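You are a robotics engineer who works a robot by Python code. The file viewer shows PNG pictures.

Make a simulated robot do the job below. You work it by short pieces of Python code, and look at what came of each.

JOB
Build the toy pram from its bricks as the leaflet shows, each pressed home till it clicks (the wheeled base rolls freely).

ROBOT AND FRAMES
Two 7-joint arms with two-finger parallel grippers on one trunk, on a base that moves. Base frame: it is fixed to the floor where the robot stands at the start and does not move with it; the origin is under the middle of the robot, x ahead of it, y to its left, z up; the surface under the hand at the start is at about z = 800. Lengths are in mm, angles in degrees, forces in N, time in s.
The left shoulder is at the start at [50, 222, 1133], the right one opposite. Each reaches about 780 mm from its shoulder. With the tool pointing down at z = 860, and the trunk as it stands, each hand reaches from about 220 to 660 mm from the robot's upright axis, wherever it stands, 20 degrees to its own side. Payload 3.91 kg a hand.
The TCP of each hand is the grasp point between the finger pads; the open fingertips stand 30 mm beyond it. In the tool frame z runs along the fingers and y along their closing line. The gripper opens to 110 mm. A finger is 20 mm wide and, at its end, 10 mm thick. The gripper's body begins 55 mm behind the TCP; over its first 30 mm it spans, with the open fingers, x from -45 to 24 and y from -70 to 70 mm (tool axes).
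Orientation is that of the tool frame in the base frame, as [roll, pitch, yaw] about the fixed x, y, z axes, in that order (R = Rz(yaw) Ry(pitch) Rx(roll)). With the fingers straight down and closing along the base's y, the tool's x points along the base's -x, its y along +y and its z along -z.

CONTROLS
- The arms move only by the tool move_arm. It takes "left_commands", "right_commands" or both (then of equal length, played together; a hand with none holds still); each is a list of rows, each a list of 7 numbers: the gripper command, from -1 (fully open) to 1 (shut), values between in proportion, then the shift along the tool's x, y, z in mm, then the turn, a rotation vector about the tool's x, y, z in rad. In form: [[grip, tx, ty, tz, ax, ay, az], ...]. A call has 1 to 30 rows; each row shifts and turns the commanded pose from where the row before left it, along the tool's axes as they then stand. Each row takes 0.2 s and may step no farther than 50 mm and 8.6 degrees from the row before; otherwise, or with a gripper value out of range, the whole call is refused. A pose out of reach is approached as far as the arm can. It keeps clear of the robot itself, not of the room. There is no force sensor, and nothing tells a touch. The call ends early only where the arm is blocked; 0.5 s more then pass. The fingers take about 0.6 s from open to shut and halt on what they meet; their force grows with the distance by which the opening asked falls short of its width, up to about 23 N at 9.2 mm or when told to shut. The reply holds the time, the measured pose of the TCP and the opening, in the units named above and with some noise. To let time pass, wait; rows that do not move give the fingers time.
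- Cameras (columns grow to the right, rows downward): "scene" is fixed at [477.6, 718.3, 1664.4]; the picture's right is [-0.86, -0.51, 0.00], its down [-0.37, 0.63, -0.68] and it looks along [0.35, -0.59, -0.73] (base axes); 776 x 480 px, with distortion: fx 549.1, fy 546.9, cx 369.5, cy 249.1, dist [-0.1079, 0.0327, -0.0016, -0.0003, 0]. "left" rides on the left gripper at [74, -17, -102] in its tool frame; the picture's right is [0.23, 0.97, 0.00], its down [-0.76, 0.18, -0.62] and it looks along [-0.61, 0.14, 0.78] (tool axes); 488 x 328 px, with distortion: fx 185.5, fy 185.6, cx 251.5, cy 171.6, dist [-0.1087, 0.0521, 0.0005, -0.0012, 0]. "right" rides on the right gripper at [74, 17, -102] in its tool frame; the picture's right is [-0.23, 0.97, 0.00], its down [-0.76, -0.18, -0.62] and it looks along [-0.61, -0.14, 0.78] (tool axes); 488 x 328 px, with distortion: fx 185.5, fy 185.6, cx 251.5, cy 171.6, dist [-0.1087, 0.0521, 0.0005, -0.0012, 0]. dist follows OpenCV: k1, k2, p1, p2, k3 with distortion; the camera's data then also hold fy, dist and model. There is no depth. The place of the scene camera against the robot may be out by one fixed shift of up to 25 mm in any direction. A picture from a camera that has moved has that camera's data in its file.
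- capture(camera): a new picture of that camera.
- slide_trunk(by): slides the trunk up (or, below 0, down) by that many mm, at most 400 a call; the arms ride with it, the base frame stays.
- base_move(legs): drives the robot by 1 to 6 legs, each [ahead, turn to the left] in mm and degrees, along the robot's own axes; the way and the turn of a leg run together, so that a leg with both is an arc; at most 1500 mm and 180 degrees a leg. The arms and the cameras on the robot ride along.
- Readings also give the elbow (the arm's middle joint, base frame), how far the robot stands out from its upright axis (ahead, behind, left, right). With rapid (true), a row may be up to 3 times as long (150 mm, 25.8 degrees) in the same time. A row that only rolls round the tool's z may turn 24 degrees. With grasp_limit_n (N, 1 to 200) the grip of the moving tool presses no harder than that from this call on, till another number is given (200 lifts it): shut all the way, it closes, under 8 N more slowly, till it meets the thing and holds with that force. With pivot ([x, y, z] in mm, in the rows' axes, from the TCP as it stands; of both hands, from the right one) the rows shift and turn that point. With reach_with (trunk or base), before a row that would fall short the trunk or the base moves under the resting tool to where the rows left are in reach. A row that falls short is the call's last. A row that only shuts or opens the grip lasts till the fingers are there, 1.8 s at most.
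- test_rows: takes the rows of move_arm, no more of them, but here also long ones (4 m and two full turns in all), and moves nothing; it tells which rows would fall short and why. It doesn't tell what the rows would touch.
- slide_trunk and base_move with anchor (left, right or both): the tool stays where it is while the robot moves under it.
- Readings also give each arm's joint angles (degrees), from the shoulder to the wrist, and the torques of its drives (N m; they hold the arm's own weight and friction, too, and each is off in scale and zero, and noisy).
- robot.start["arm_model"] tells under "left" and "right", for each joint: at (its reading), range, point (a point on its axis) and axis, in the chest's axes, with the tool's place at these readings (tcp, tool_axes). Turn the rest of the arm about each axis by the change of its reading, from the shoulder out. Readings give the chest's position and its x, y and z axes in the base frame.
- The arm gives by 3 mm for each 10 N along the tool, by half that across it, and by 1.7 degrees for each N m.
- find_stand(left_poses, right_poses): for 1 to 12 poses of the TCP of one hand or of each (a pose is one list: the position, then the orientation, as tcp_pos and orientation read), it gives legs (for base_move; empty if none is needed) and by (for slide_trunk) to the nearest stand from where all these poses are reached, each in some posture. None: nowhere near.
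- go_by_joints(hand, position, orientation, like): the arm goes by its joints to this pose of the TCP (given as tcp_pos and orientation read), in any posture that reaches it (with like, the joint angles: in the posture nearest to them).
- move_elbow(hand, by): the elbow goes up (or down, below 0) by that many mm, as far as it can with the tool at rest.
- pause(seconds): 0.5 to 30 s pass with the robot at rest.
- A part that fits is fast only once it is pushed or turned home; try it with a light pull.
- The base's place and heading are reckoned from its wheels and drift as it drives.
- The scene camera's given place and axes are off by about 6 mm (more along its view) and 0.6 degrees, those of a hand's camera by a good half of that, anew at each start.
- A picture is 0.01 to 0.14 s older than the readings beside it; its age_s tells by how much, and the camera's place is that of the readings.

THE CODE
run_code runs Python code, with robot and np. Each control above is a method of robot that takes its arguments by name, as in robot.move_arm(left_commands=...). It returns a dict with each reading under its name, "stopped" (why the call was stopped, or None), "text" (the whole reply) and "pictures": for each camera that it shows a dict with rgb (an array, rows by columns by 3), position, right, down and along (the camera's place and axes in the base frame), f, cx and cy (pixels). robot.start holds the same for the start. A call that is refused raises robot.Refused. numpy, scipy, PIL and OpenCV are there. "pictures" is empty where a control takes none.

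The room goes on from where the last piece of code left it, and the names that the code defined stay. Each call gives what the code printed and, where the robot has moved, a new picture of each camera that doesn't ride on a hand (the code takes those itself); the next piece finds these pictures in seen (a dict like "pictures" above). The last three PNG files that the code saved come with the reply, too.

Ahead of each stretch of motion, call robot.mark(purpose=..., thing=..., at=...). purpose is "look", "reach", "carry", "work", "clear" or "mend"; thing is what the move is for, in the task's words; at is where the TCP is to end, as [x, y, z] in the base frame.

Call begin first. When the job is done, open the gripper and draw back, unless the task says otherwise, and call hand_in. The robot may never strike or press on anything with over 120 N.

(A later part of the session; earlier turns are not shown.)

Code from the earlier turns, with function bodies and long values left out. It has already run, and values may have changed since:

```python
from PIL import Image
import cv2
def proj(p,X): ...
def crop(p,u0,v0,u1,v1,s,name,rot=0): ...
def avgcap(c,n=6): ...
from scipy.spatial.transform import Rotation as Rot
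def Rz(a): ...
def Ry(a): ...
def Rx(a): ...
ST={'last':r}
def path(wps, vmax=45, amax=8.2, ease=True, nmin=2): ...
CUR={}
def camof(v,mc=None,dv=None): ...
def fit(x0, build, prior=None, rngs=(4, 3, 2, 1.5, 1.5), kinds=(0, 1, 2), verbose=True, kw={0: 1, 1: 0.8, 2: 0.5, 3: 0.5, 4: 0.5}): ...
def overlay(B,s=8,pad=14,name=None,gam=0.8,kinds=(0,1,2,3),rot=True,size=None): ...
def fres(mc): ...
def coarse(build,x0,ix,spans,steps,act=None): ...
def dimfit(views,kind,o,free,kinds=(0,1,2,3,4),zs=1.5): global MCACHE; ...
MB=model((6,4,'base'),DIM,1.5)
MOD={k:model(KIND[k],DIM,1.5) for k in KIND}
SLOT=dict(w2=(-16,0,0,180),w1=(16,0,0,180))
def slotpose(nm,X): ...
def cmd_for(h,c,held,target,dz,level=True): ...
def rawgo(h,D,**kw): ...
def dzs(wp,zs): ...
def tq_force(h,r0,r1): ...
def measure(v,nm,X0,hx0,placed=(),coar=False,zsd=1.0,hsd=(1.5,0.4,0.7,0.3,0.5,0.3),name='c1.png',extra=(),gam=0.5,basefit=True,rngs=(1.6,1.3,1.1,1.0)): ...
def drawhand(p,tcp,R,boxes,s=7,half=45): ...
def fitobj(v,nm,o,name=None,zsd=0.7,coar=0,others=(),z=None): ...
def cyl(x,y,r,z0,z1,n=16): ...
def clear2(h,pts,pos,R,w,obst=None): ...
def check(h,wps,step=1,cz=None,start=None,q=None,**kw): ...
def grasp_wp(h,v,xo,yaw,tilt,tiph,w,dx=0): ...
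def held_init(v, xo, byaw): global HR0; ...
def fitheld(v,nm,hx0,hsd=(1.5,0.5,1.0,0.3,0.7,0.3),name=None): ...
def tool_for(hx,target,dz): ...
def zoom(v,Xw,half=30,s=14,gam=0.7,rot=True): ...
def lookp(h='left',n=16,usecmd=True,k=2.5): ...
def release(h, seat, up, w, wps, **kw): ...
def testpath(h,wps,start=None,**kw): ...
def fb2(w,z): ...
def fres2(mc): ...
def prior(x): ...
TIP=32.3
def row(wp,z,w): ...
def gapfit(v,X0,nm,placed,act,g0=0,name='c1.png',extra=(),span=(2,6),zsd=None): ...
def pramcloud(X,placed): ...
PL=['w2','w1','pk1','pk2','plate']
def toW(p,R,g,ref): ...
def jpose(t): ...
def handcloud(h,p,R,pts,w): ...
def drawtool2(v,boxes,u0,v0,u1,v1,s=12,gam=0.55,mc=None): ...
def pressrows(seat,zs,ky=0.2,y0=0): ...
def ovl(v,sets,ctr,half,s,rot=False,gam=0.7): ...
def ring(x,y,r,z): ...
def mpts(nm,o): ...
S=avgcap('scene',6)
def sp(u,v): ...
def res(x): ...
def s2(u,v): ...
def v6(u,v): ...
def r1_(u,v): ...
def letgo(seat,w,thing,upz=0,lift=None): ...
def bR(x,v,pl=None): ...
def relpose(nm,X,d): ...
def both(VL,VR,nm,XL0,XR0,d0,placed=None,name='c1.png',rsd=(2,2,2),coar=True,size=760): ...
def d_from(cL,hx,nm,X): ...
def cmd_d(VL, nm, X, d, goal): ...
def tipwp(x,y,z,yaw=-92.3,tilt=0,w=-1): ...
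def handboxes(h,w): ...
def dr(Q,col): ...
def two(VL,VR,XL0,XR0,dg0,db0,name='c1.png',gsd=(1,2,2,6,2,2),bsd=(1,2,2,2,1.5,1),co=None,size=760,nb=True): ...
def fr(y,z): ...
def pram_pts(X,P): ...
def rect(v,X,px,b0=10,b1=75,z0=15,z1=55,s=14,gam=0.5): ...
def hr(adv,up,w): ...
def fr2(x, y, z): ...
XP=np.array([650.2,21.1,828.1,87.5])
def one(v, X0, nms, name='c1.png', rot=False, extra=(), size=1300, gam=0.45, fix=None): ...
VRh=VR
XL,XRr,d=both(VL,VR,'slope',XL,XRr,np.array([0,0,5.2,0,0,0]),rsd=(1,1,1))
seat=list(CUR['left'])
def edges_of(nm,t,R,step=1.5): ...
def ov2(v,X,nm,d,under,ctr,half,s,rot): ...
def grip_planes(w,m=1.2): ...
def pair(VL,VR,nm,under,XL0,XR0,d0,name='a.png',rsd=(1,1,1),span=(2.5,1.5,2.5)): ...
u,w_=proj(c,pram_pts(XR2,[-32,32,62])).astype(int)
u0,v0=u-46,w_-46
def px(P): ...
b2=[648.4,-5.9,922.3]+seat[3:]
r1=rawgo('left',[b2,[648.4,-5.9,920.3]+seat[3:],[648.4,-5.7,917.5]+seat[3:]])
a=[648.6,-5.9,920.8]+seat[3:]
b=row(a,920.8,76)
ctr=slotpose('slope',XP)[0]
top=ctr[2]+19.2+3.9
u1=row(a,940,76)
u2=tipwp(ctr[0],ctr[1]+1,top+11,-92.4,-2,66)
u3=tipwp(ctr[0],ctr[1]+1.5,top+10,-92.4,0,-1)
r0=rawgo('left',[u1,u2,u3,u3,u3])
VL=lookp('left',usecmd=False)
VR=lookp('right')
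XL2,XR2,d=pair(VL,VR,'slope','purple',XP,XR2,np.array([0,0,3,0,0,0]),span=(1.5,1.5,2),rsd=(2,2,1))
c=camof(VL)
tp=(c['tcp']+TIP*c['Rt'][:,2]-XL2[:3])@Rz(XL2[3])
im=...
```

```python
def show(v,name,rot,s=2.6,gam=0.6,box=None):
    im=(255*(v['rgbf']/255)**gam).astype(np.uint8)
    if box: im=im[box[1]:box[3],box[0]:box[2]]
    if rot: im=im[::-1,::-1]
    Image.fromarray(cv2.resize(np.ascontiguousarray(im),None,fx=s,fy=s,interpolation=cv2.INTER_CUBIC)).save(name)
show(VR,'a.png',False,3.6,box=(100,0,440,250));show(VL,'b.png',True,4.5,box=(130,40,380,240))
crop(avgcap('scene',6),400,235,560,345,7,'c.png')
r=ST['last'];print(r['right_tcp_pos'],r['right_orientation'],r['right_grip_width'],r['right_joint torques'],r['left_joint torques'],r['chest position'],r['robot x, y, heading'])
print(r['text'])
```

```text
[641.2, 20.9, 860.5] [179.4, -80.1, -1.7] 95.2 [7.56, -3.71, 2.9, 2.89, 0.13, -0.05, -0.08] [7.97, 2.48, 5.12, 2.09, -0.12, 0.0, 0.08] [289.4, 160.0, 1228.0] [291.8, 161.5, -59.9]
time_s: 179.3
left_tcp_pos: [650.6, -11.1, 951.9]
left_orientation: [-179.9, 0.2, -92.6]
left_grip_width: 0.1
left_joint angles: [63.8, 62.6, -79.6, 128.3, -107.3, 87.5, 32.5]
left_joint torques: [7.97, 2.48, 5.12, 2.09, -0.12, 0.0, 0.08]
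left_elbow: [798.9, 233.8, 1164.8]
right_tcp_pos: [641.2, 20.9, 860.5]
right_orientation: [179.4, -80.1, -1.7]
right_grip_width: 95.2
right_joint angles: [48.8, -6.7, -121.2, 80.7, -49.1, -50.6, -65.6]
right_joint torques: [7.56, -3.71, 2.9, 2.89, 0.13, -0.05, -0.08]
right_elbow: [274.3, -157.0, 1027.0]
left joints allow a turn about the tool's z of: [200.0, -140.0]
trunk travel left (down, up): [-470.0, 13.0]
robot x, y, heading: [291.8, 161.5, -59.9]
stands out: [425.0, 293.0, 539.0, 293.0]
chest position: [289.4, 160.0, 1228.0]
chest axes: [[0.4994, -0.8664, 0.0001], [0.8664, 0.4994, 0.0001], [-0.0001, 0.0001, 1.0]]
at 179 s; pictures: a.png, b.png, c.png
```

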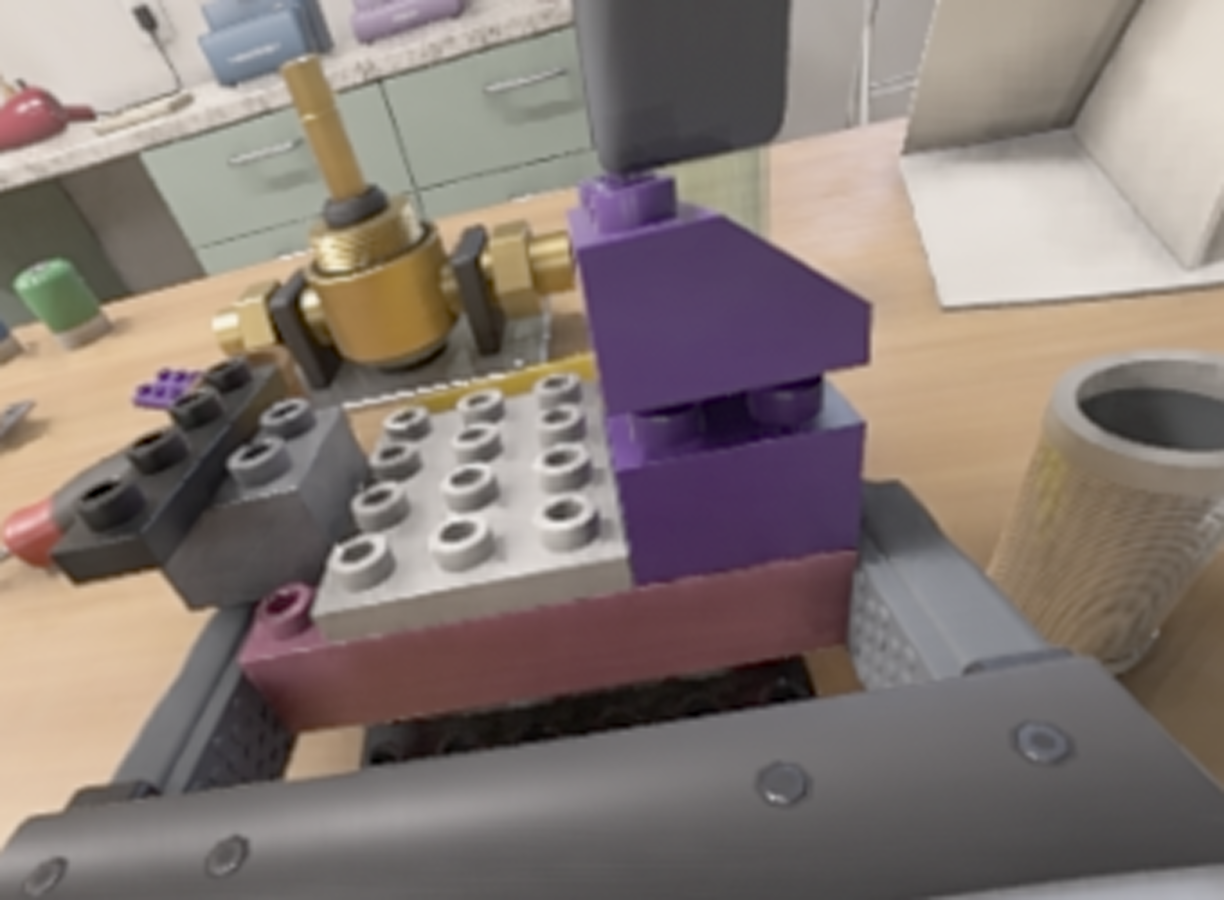

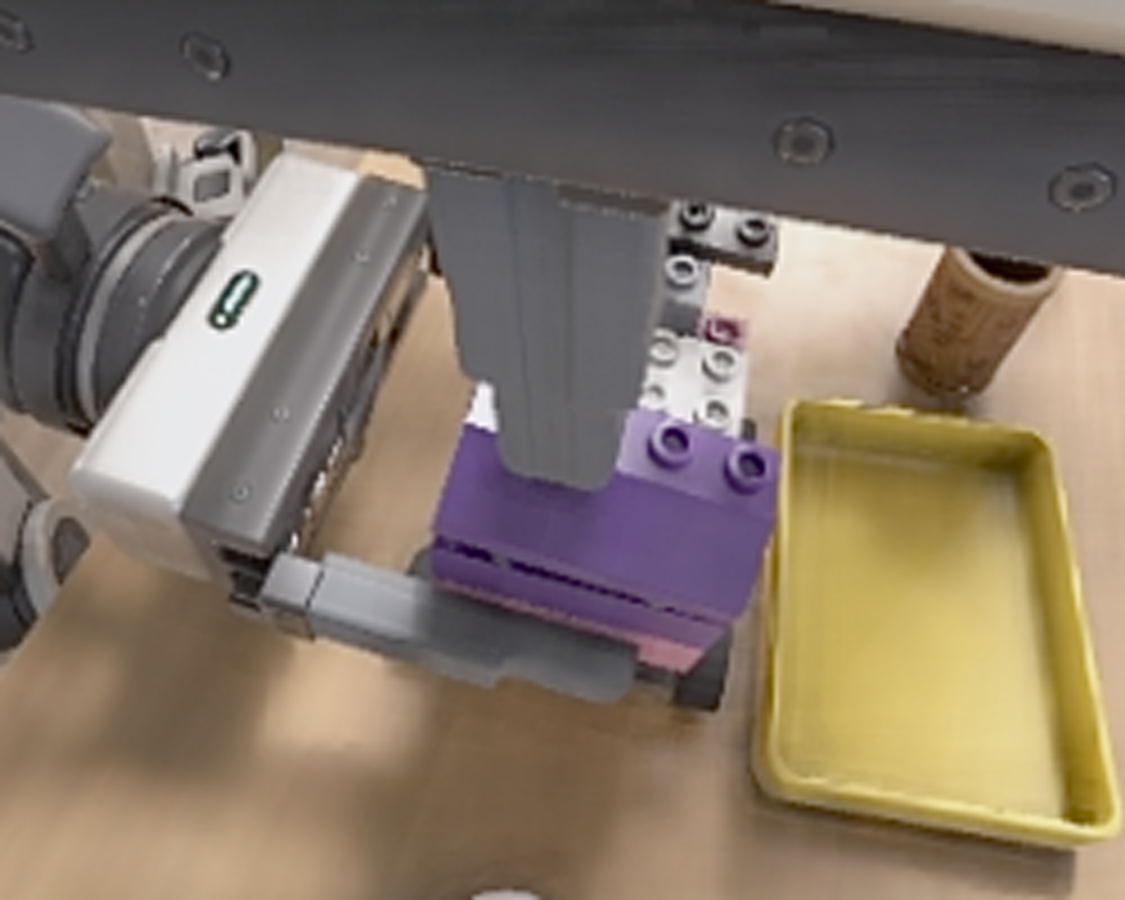

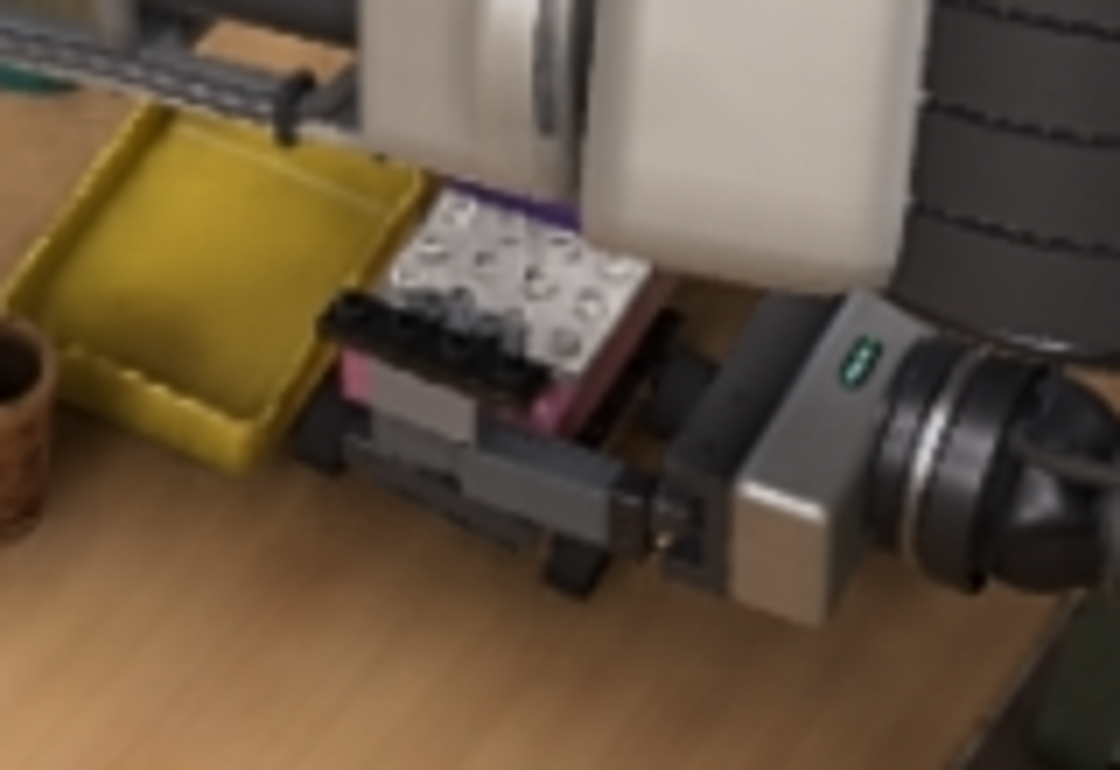

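```python
def P6(x): return np.array(x[:3]),Rz(x[3])@Rx(x[4])@Ry(x[5])
def objs6(x,pl):
    t,R=P6(x);return [(MB,t-R@[0,0,10],R)]+[(MOD[p],t+R@np.array(SLOT[p][:3],float),R@Rz(SLOT[p][3])) for p in pl]
def rel6(x,nm,d):
    t,R=P6(x);return t+R@(np.array(SLOT[nm][:3],float)+d[:3]),R@Rot.from_rotvec(np.radians(d[3:6])).as_matrix()@Rz(SLOT[nm][3])
cr,cl=camof(VR),camof(VL);exl=[(cr['tcp'],cr['Rt'],VR['w'])];exr=[(cl['tcp'],cl['Rt'],VL['w'])]
def guess(a,s):
    piv=np.array([XRr[0]+42,XRr[1],XRr[2]-31]);R=Ry(a);t=piv+R@(XRr[:3]-piv)+[s,0,0];return np.r_[t,XRr[3],a,0]
print((Rz(87.5)@Rx(8))[:,2])
def bb(g): return [(VR,cr,objs6(guess(g[0],g[1])+np.r_[0,g[2],g[3],0,0,0],PL),list(range(1,len(PL)+1)),exr)]
g=coarse(bb,np.array([9,0,0,0.]),[0,1,3],[6,6,2],[1,1,1])
x0=guess(g[0],g[1])+np.r_[0,g[2],g[3],0,0,0]
def b6(x): return [(VR,cr,objs6(x,PL),list(range(1,len(PL)+1)),exr)]
x6,sd=fit(x0,b6,None,rngs=(2.5,1.6,1.3,1.1,1.0));print(x6.round(2),sd.round(2))
overlay(b6(x6),size=1200,name='a.png',kinds=(0,1,2,4),gam=0.5,rot=False,pad=20)
```

```text
[ 0.14 -0.01  0.99]
coarse [(9022, [5.0, -2.0, -2.0]), (9003, [6.0, -5.0, -2.0]), (8867, [5.0, -3.0, -2.0])]
fit n 912 mad 0.49
[649.58  20.35 830.74  87.78   7.09   0.35] [0.16 0.12 0.09 0.14 0.12 0.12]
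at 179 s; pictures: a.png
```

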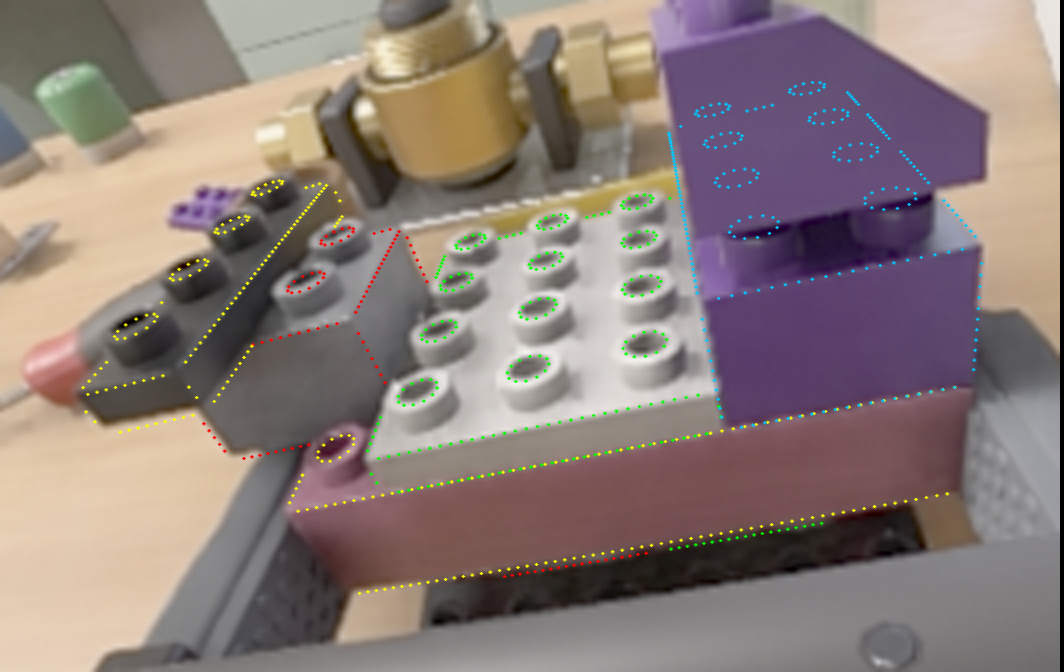

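```python
VRb=lookp('right',n=40,usecmd=False);VLb=lookp('left',n=30,usecmd=False)
def cr_(v,box,s,gam,rot=False,gain=1):
    im=np.clip(255*(gain*v['rgbf'][box[1]:box[3],box[0]:box[2]]/255)**gam,0,255).astype(np.uint8)
    if rot: im=im[::-1,::-1]
    return cv2.resize(np.ascontiguousarray(im),None,fx=s,fy=s,interpolation=cv2.INTER_CUBIC)
Image.fromarray(np.vstack([cr_(VRh,(160,150,360,225),7,0.5,gain=3),cr_(VRb,(160,150,360,225),7,0.5,gain=3)])).save('a.png')
S2_=avgcap('scene',24)
def sc(p,box,s,gain=2.5): return cv2.resize(np.clip(255*(gain*p['rgb'][box[1]:box[3],box[0]:box[2]]/255.)**0.6,0,255).astype(np.uint8),None,fx=s,fy=s,interpolation=cv2.INTER_CUBIC)
Image.fromarray(np.hstack([sc(S,(435,255,510,330),10),sc(S2_,(435,255,510,330),10)])).save('b.png')
Image.fromarray(cr_(VLb,(200,70,310,150),11,0.5,True,1.5)).save('c.png')
```

```text
at 179 s; pictures: a.png, b.png, c.png
```

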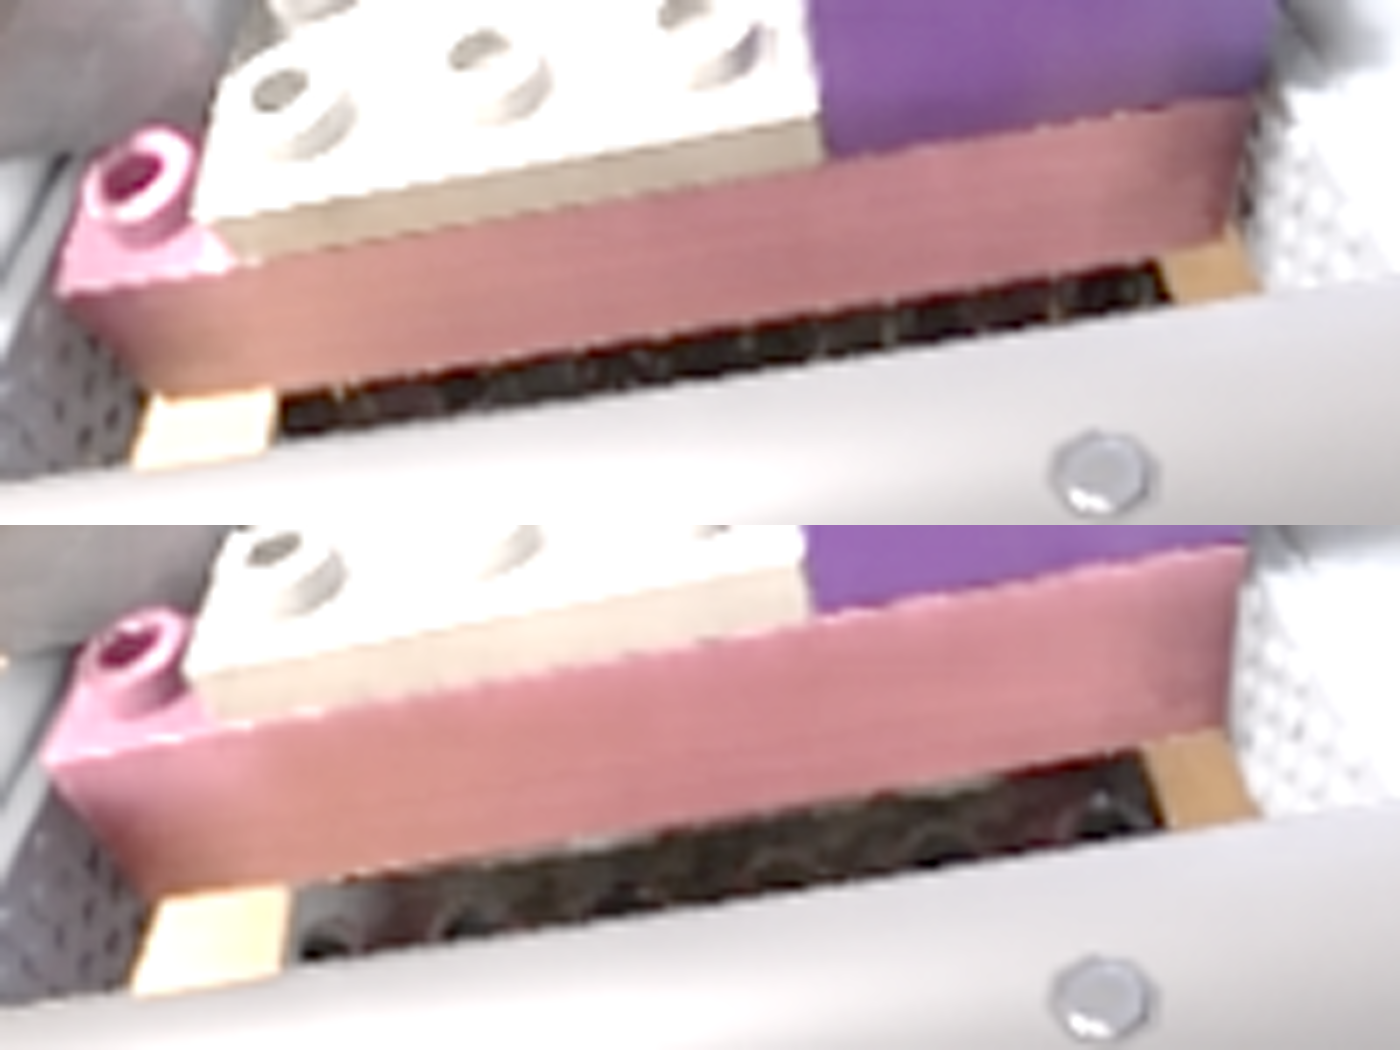

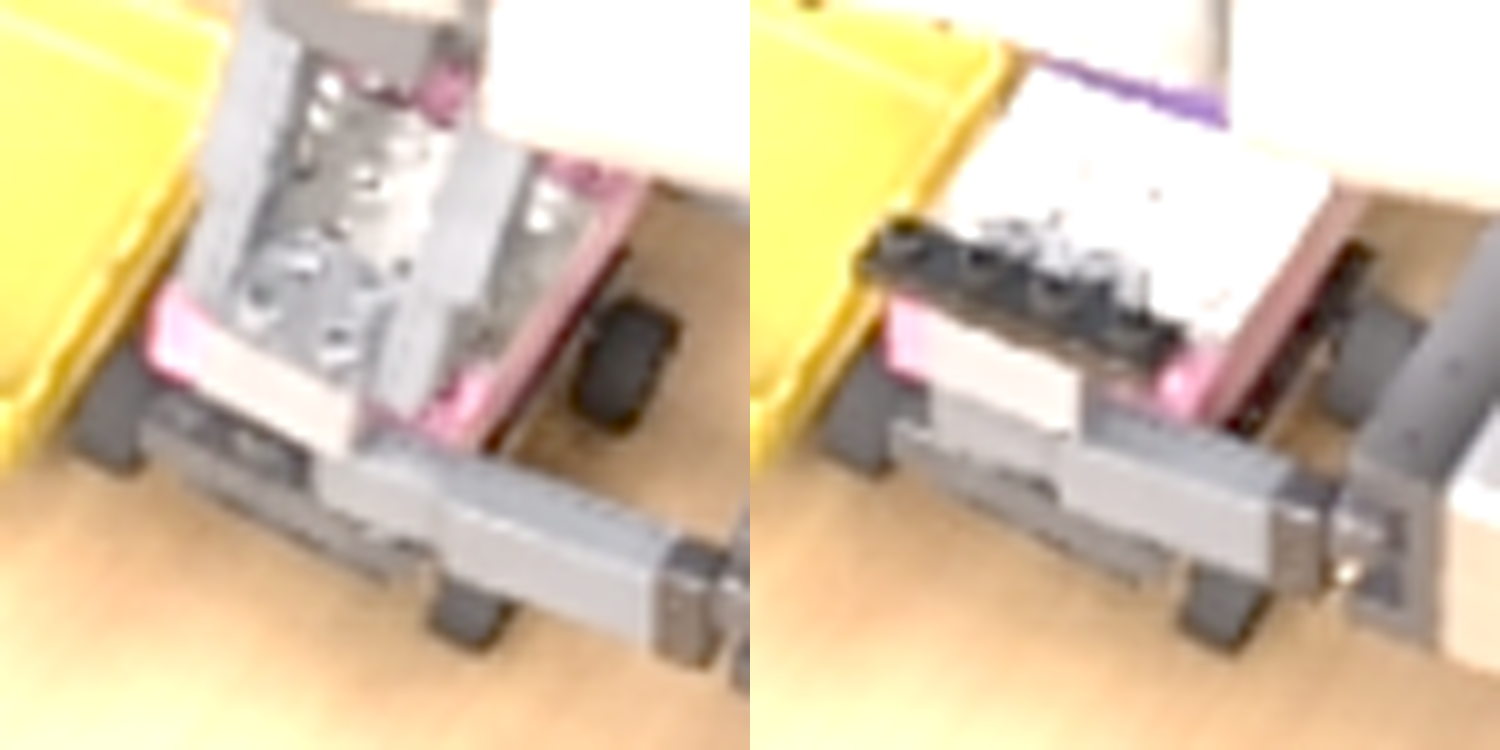

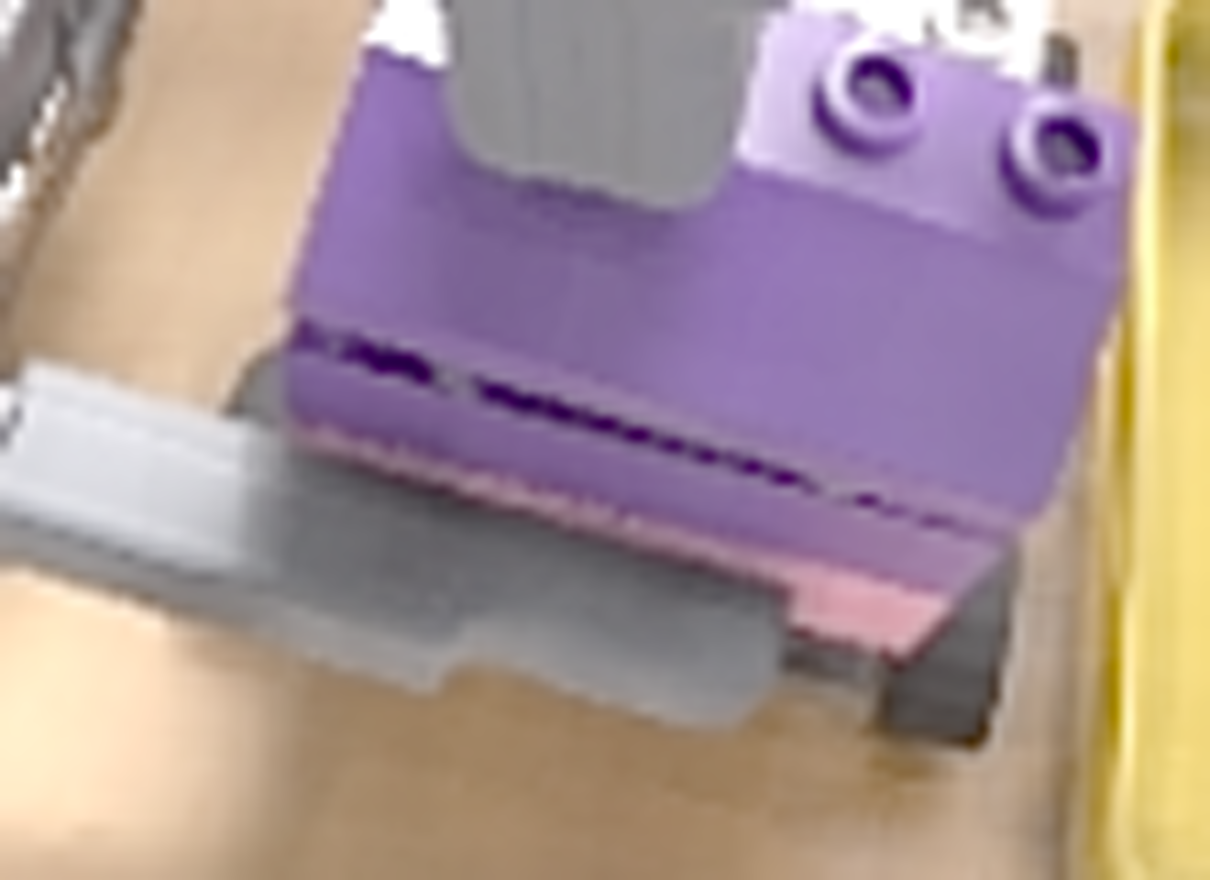

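```python
VR,VL=VRb,VLb
cr,cl=camof(VR),camof(VL);exl=[(cr['tcp'],cr['Rt'],VR['w'])];exr=[(cl['tcp'],cl['Rt'],VL['w'])]
def bs(x):
    out=[]
    for v,c,X,ex in [(VL,cl,np.r_[x[:3],x[6:9]],exl),(VR,cr,np.r_[x[3:6],x[6:9]],exr)]:
        objs=objs6(X,PL)+[(MOD['slope'],)+rel6(X,'slope',x[9:15])];out.append((v,c,objs,list(range(1,len(objs))),ex))
    return out
x0=np.r_[x6[:3]+[-0.4,0.4,-1.7],x6[:3],x6[3:6],0,0,4.5,4,0,0];n=len(PL)+1
x0=coarse(lambda x:bs(x)[:1],x0,[0,1],[3,3],[.7,.7],act=list(range(1,n)))
x0=coarse(bs,x0,[9,10,11,12],[1.4,2.1,2.1,4],[.7,.7,.7,1],act=[n])
xs_,sd=fit(x0,bs,lambda x:np.r_[(x[2]-x[5]+1.7)/1.5],rngs=(2,1.6,1.3,1.1,1.0));print(xs_.round(2),sd.round(2))
B=bs(xs_);a=overlay(B[:1],size=700,kinds=(0,1,2,4),gam=0.45,pad=10);b=overlay(B[1:],size=900,kinds=(0,1,2,4),gam=0.45,pad=14,rot=False)
H=max(len(a),len(b));Image.fromarray(np.hstack([np.pad(t,((0,H-len(t)),(0,0),(0,0))) for t in (a,b)])).save('a.png')
t,R=rel6(np.r_[xs_[:3],xs_[6:9]],'slope',xs_[9:15]);tipw=cl['tcp']+TIP*cl['Rt'][:,2]
print('tip',tipw.round(1));
for s_ in MOD['slope']['studs']: print((t+R@[s_[0],s_[1],23.1]).round(1))
```

```text
coarse [(4571, [650.4, 21.2]), (4465, [651.1, 21.2]), (4396, [650.4, 21.9])]
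coarse [(3844, [-0.7, -0.0, 4.5, 6.0]), (3821, [-0.7, -0.7, 5.2, 4.0]), (3819, [-0.7, -0.7, 4.5, 6.0])]
fit n 1571 mad 0.47
[650.44  21.62 829.42 650.46  20.08 831.03  87.94   7.12   0.22  -0.9   -0.2    4.11   5.49   1.34  -0.63] [0.14 0.2  0.31 0.15 0.11 0.08 0.12 0.11 0.11 0.13 0.19 0.15 0.22 0.35 0.2 ]
tip [650.7 -11.2 920.7]
[639.3  -1.8 920. ]
[654.9  -2.5 916.5]
[670.5  -3.3 913. ]
[686.1  -4.  909.5]
at 179 s; pictures: a.png
```

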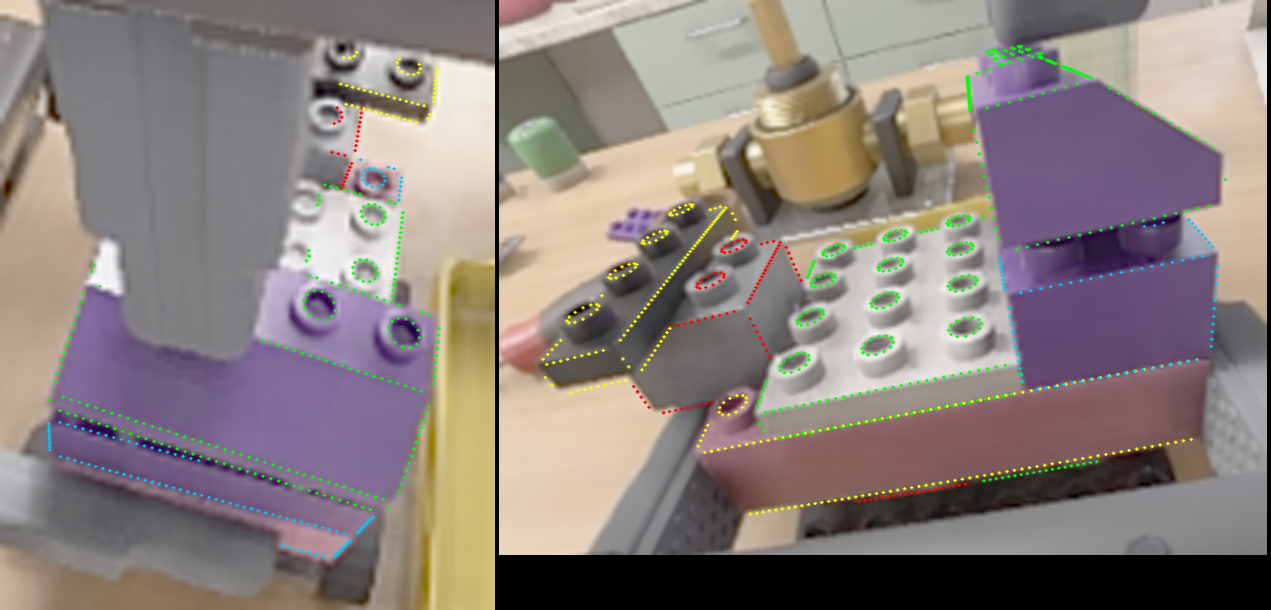

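```python
robot.mark(purpose='mend',thing='pram (let its body settle back)',at=[float(x) for x in hr(28,1,102)[:3]])
rr=rawgo('right',[hr(28,3.0,102),hr(28,3.0,102),hr(28,1.0,102)])
VL=lookp('left',usecmd=False);VR=lookp('right')
def fit6(VL,VR,x0,name='a.png',nm='slope',co=True):
    cr,cl=camof(VR),camof(VL);exl=[(cr['tcp'],cr['Rt'],VR['w'])];exr=[(cl['tcp'],cl['Rt'],VL['w'])]
    def bs(x):
        out=[]
        for v,c,X,ex in [(VL,cl,np.r_[x[:3],x[6:9]],exl),(VR,cr,np.r_[x[3:6],x[6:9]],exr)]:
            objs=objs6(X,PL)+([(MOD[nm],)+rel6(X,nm,x[9:15])] if nm else []);out.append((v,c,objs,list(range(1,len(objs))),ex))
        return out
    n=len(PL)+1;x0=np.array(x0,float)
    if co:
        x0=coarse(lambda x:bs(x)[1:],x0,[3,4,5,7],[2,3,2,co if co is not True else 2],[1,1,1,1],act=list(range(1,n)))
        x0=coarse(lambda x:bs(x)[:1],x0,[0,1],[3,4],[.8,.8],act=list(range(1,n)))
        if nm: x0=coarse(bs,x0,[11,12,13],[2.1,3,2],[.7,1,2],act=[n])
    p0=x0.copy()
    x,sd=fit(x0,bs,lambda x:np.r_[(x[2]-x[5]+1.7)/1.5,(x[9:]-p0[9:])/np.array([1,1,3,4,4,1])],rngs=(2,1.6,1.3,1.1,1.0))
    print('L',x[:3].round(2),'R',x[3:6].round(2),'yaw,roll,pitch',x[6:9].round(2),'\n',nm,x[9:].round(2),sd[9:].round(2))
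    if name:
        B=bs(x);a=overlay(B[:1],size=700,kinds=(0,1,2,4),gam=0.45,pad=10);b=overlay(B[1:],size=900,kinds=(0,1,2,4),gam=0.45,pad=14,rot=False)
        H=max(len(a),len(b));Image.fromarray(np.hstack([np.pad(t,((0,H-len(t)),(0,0),(0,0))) for t in (a,b)])).save(name)
    return x
xs_=fit6(VL,VR,xs_,co=4)
cl=camof(VL);t,R=rel6(np.r_[xs_[:3],xs_[6:9]],'slope',xs_[9:15]);tipw=cl['tcp']+TIP*cl['Rt'][:,2]
print('tip',tipw.round(1),[(t+R@[s_[0],s_[1],23.1]).round(1).tolist() for s_ in MOD['slope']['studs']])
```

```text
cmd [638.5  22.  856.3  -2.2 -80.    0. ] meas [640.3, 21.9, 855.8] [178.0, -79.7, -0.2] w 102.5 tq [8.61, -5.15, 4.31, 2.76, -0.56, -0.34, 0.06]
coarse [(11461, [650.5, 20.1, 832.0, 7.1]), (11269, [651.5, 20.1, 832.0, 6.1]), (10642, [651.5, 20.1, 831.0, 7.1])]
coarse [(4860, [650.6, 21.6]), (4618, [650.6, 20.8]), (4414, [649.8, 21.6])]
coarse [(4335, [3.4, 5.5, 1.3]), (4293, [4.1, 4.5, 1.3]), (4086, [3.4, 5.5, 3.3])]
fit n 1597 mad 0.43
L [650.5   21.47 829.63] R [650.81  20.53 831.3 ] yaw,roll,pitch [88.11  6.99 -0.1 ] 
 slope [-0.7  -0.34  4.39  4.97  1.12 -0.24] [0.12 0.2  0.15 0.25 0.33 0.2 ]
tip [650.4 -11.2 920.8] [[639.1, -2.5, 920.2], [654.7, -3.1, 916.8], [670.4, -3.6, 913.5], [686.0, -4.2, 910.2]]
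at 181 s; pictures: scene, a.png
```

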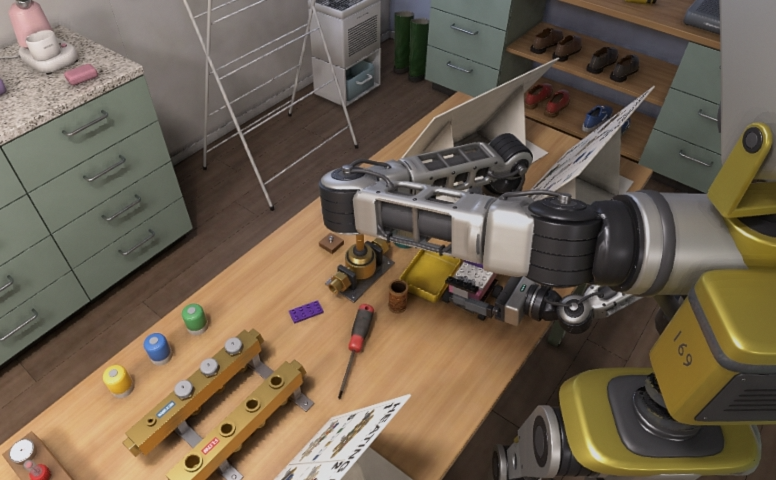

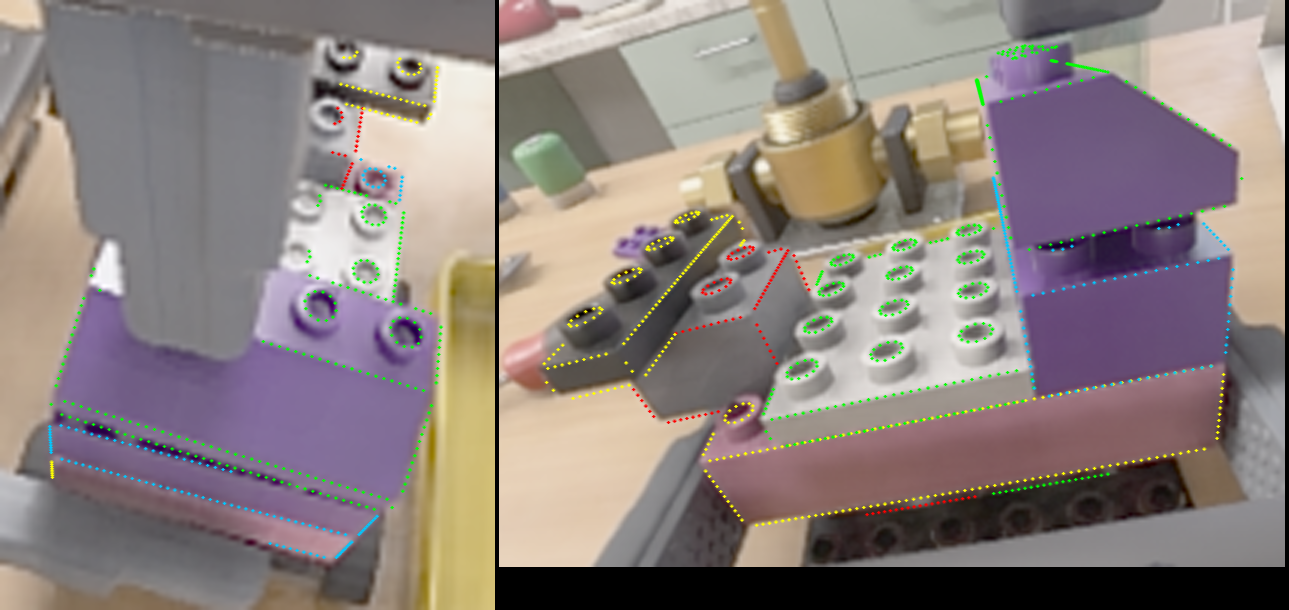

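```python
def tw(x,y,z): return tipwp(x-1.2,y+1.8,z-0.3,-92.4,0,-1)
robot.mark(purpose='mend',thing='pram body and slope brick (press back onto their studs)',at=[float(x) for x in tw(634,-9.5,910)[:3]])
r0=rawgo('left',[tw(649,-10.5,924),tw(645,-9.5,924)])
r1=rawgo('left',[tw(643.5,-9.5,919.5),tw(641,-9.5,915.5),tw(637.5,-9.3,911),tw(634.5,-9,907),tw(633.5,-8.5,904)])
print('F left',tq_force('left',r0,r1).round(1))
VL=lookp('left',usecmd=False);VR=lookp('right')
xs2=fit6(VL,VR,np.r_[XP[:3],XRr[:3],87.7,2,0,0,0,2,0,0,0],co=5)
cl=camof(VL);t,R=rel6(np.r_[xs2[:3],xs2[6:9]],'slope',xs2[9:15]);tipw=cl['tcp']+TIP*cl['Rt'][:,2]
print('tip',tipw.round(1),[(t+R@[s_[0],s_[1],23.1]).round(1).tolist() for s_ in MOD['slope']['studs']])
show(VR,'b.png',False,3.6,box=(100,0,440,250))
```

```text
cmd [643.8  -7.7 956.  -92.4   0.    0. ] meas [644.3, -8.9, 957.0] [-179.7, 0.2, -92.7] w 0.1 tq [7.71, 2.97, 4.71, 1.91, -0.1, 0.09, 0.12]
cmd [632.3  -6.7 936.  -92.4   0.    0. ] meas [630.9, -11.6, 943.6] [-179.8, -0.2, -92.8] w 0.1 tq [2.94, 4.05, 0.1, -1.41, -0.74, 0.57, 0.08]
F left [  3.8  -1.  -21.3]
coarse [(7069, [652.6, 18.9, 831.9, 0.0]), (6981, [651.6, 18.9, 831.9, 0.0]), (6979, [651.6, 18.9, 831.9, 1.0])]
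coarse [(4454, [651.2, 21.9]), (4382, [651.2, 21.1]), (4174, [652.0, 21.9])]
coarse [(3359, [-0.1, 1.0, -2.0]), (3156, [-0.1, 2.0, -2.0]), (3075, [-0.1, 0.0, -2.0])]
fit n 1566 mad 0.37
L [651.07  22.25 829.38] R [651.73  20.95 831.62] yaw,roll,pitch [88.03  0.03 -3.28] 
 slope [-0.19 -0.31  2.46 -0.42  6.75 -0.34] [0.1  0.21 0.19 0.25 0.3  0.2 ]
tip [631.8 -10.6 912.1] [[626.4, -3.1, 911.6], [642.4, -3.7, 911.7], [658.4, -4.4, 911.8], [674.4, -5.0, 911.9]]
at 183 s; pictures: scene, a.png, b.png
```

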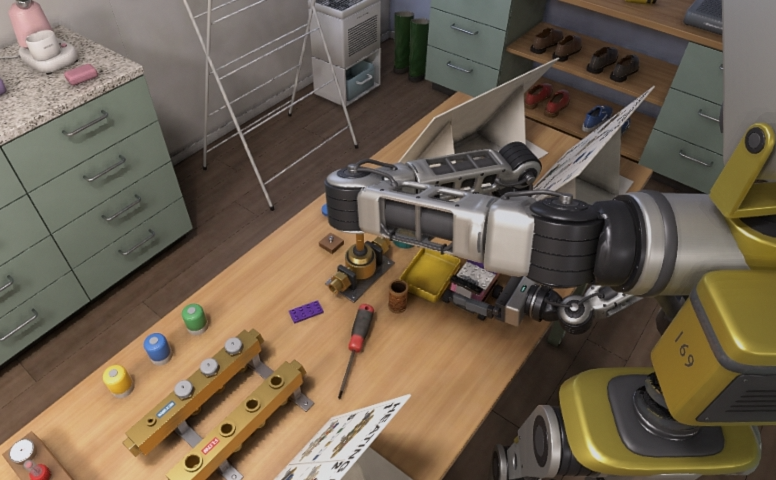

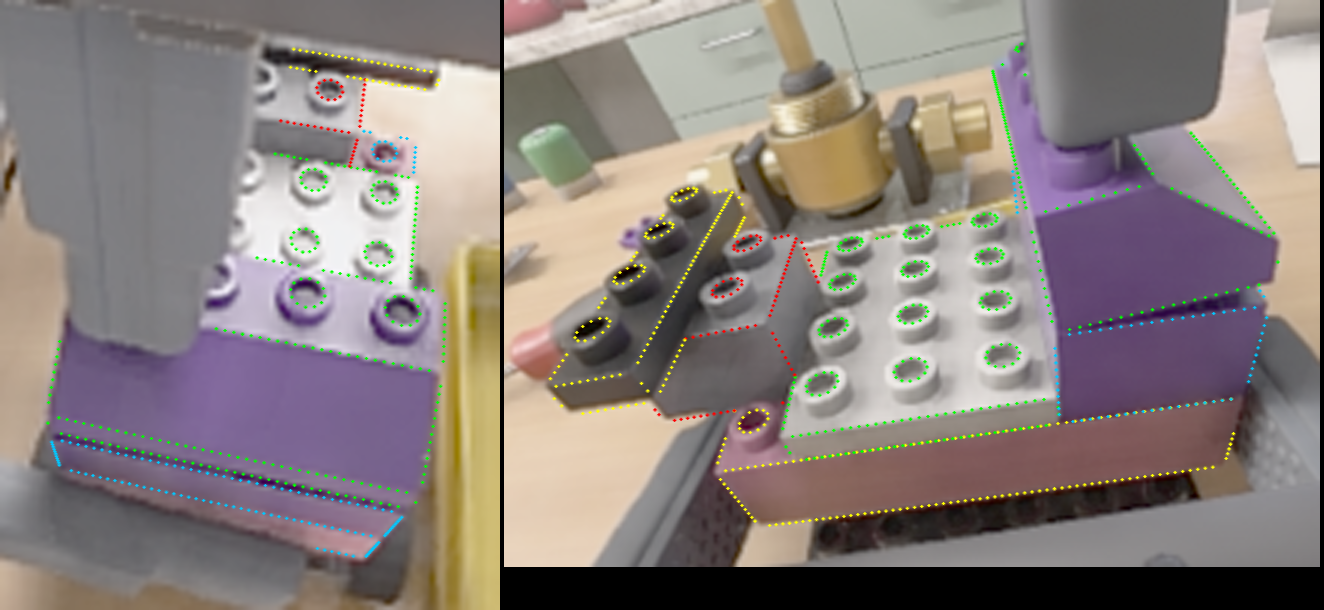

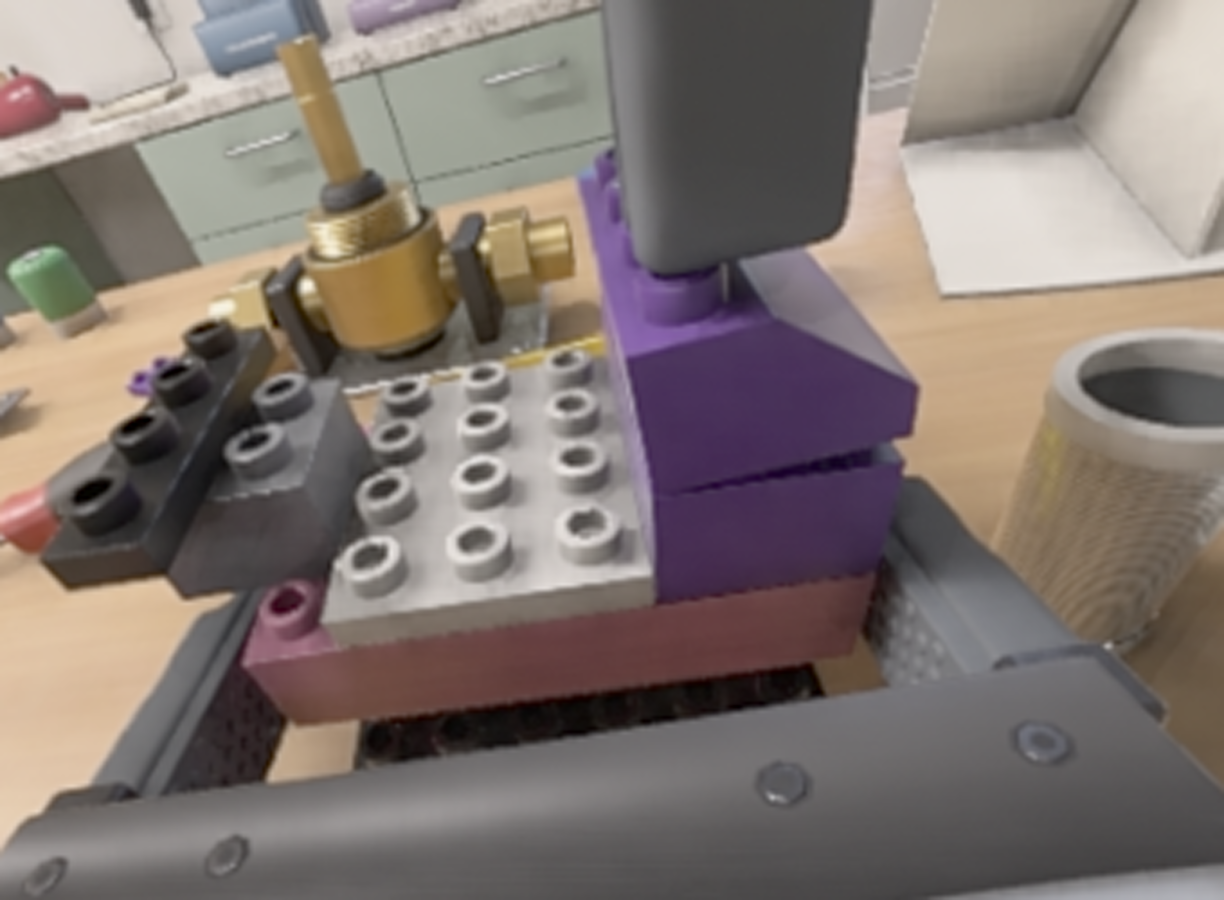

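```python
pc=pram_pts(np.array([650.4,21.6,828.1,87.8]),[7,0,50.4]);print(pc)
robot.mark(purpose='mend',thing='pram body (press home on the white bricks)',at=[float(x) for x in tw(*pc)[:3]])
D=np.r_[[tw(633,-9.5,913)],path([tw(633,-9.5,913),tw(636,-6,922),tw(648,24,920),tw(pc[0],pc[1],900),tw(pc[0],pc[1],pc[2]+9)],vmax=22)]
r0=rawgo('left',D.tolist())
VL=lookp('left',usecmd=False);VR=lookp('right')
xs3=fit6(VL,VR,xs2,co=2)
cl=camof(VL);tipw=cl['tcp']+TIP*cl['Rt'][:,2];t,R=P6(np.r_[xs3[:3],xs3[6:9]]);print('tip in body frame',(tipw-t)@R)
```

```text
[650.67  28.59 878.5 ]
cmd [649.5  30.4 919.5 -92.4   0.    0. ] meas [651.7, 27.2, 918.5] [-179.8, 0.2, -92.7] w 0.1 tq [6.85, 3.07, 4.54, 2.35, -0.03, 0.0, 0.0]
coarse [(10362, [651.7, 22.9, 830.6, 0.0]), (10225, [651.7, 22.9, 831.6, -1.0]), (10048, [650.7, 22.9, 831.6, 0.0])]
coarse [(5098, [651.3, 23.8]), (4887, [651.3, 23.0]), (4875, [650.5, 23.8])]
coarse [(6312, [2.5, -1.4, 4.7]), (6264, [3.2, -1.4, 4.7]), (6183, [2.5, -0.4, 4.7])]
fit n 1631 mad 0.4
L [651.06  23.17 829.43] R [651.03  22.18 831.42] yaw,roll,pitch [87.92 -0.2  -2.86] 
 slope [-0.11 -0.17  2.15 -0.2   6.47  0.04] [0.08 0.15 0.18 0.18 0.21 0.15]
tip in body frame [ 7.26 -0.74 56.9 ]
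at 184 s; pictures: scene, a.png
```

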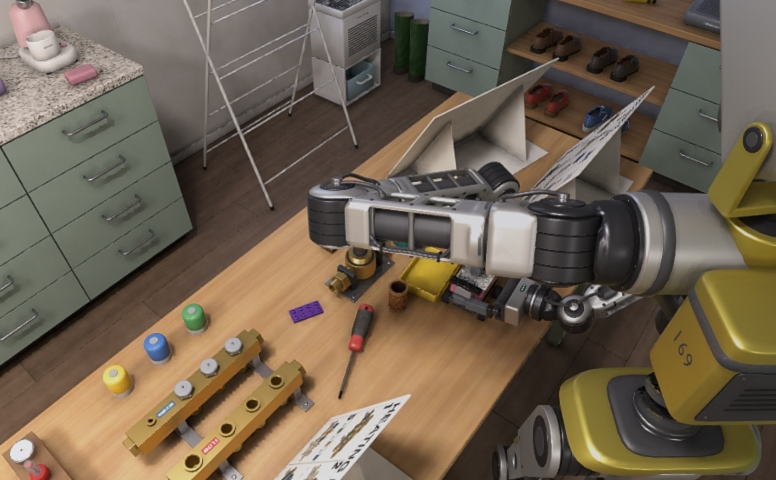

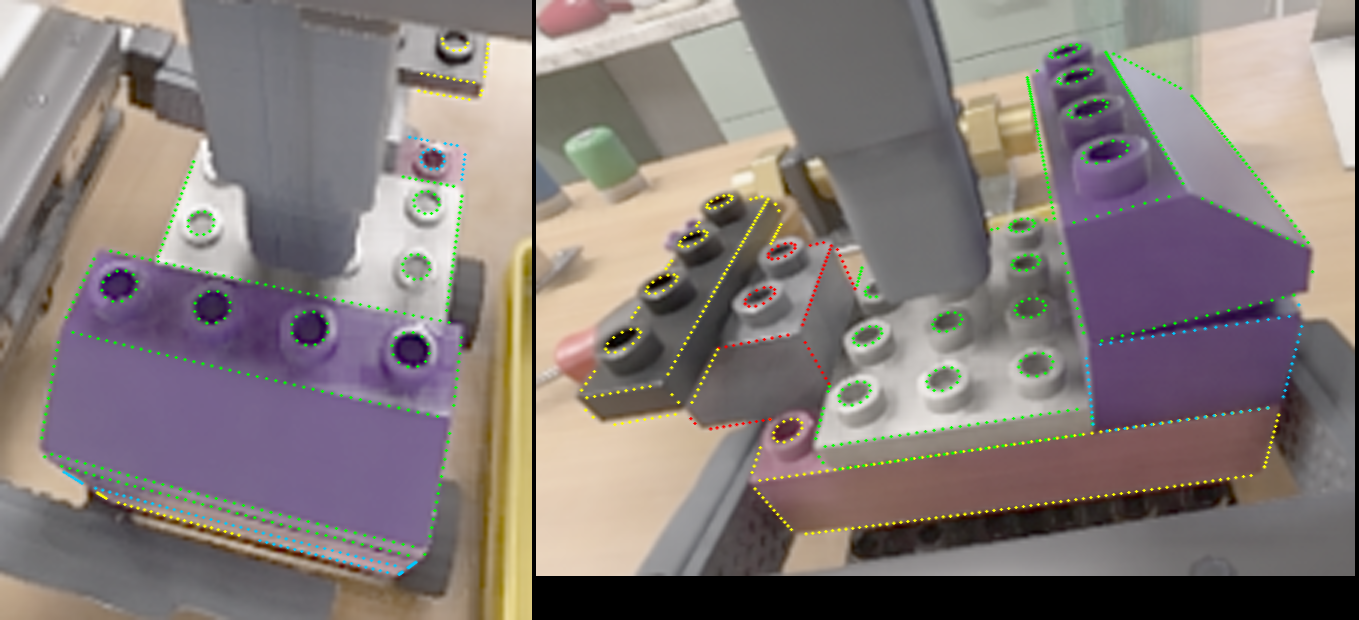

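```python
seat=list(CUR['left']);seat[0]-=0.6;seat[2]-=8.3
r1=rawgo('left',pressrows(seat,[3,-2,-8,-14,-19],ky=0.22))
print('F left',tq_force('left',r0,r1).round(1))
VL=lookp('left',usecmd=False);VR=lookp('right')
xs4=fit6(VL,VR,np.r_[XP[:3],XRr[:3],87.8,0,0,xs3[9:]],co=1)
print(r1['right_tcp_pos'])
```

```text
cmd [648.9  34.6 892.2 -92.4   0.    0. ] meas [649.3, 28.6, 910.6] [-179.2, -0.9, -92.5] w 0.1 tq [-5.43, 2.51, -6.28, -2.41, 0.31, -0.23, -0.08]
F left [ -1.7   1.5 -46.2]
coarse [(9583, [651.6, 19.9, 829.9, 0.0]), (9511, [650.6, 18.9, 830.9, 0.0]), (9305, [652.6, 19.9, 829.9, -1.0])]
coarse [(4832, [651.2, 21.1]), (4640, [650.4, 21.1]), (4639, [651.2, 21.9])]
coarse [(6066, [2.9, -1.2, 6.5]), (6011, [2.9, -2.2, 4.5]), (5972, [2.9, -1.2, 4.5])]
fit n 1599 mad 0.41
L [650.99  21.38 828.35] R [651.45  19.49 830.12] yaw,roll,pitch [87.84 -0.23 -0.08] 
 slope [-0.1  -0.24  2.07 -0.34  6.17  0.08] [0.09 0.17 0.18 0.18 0.22 0.16]
[638.5, 21.3, 857.6]
at 186 s; pictures: scene, a.png
```

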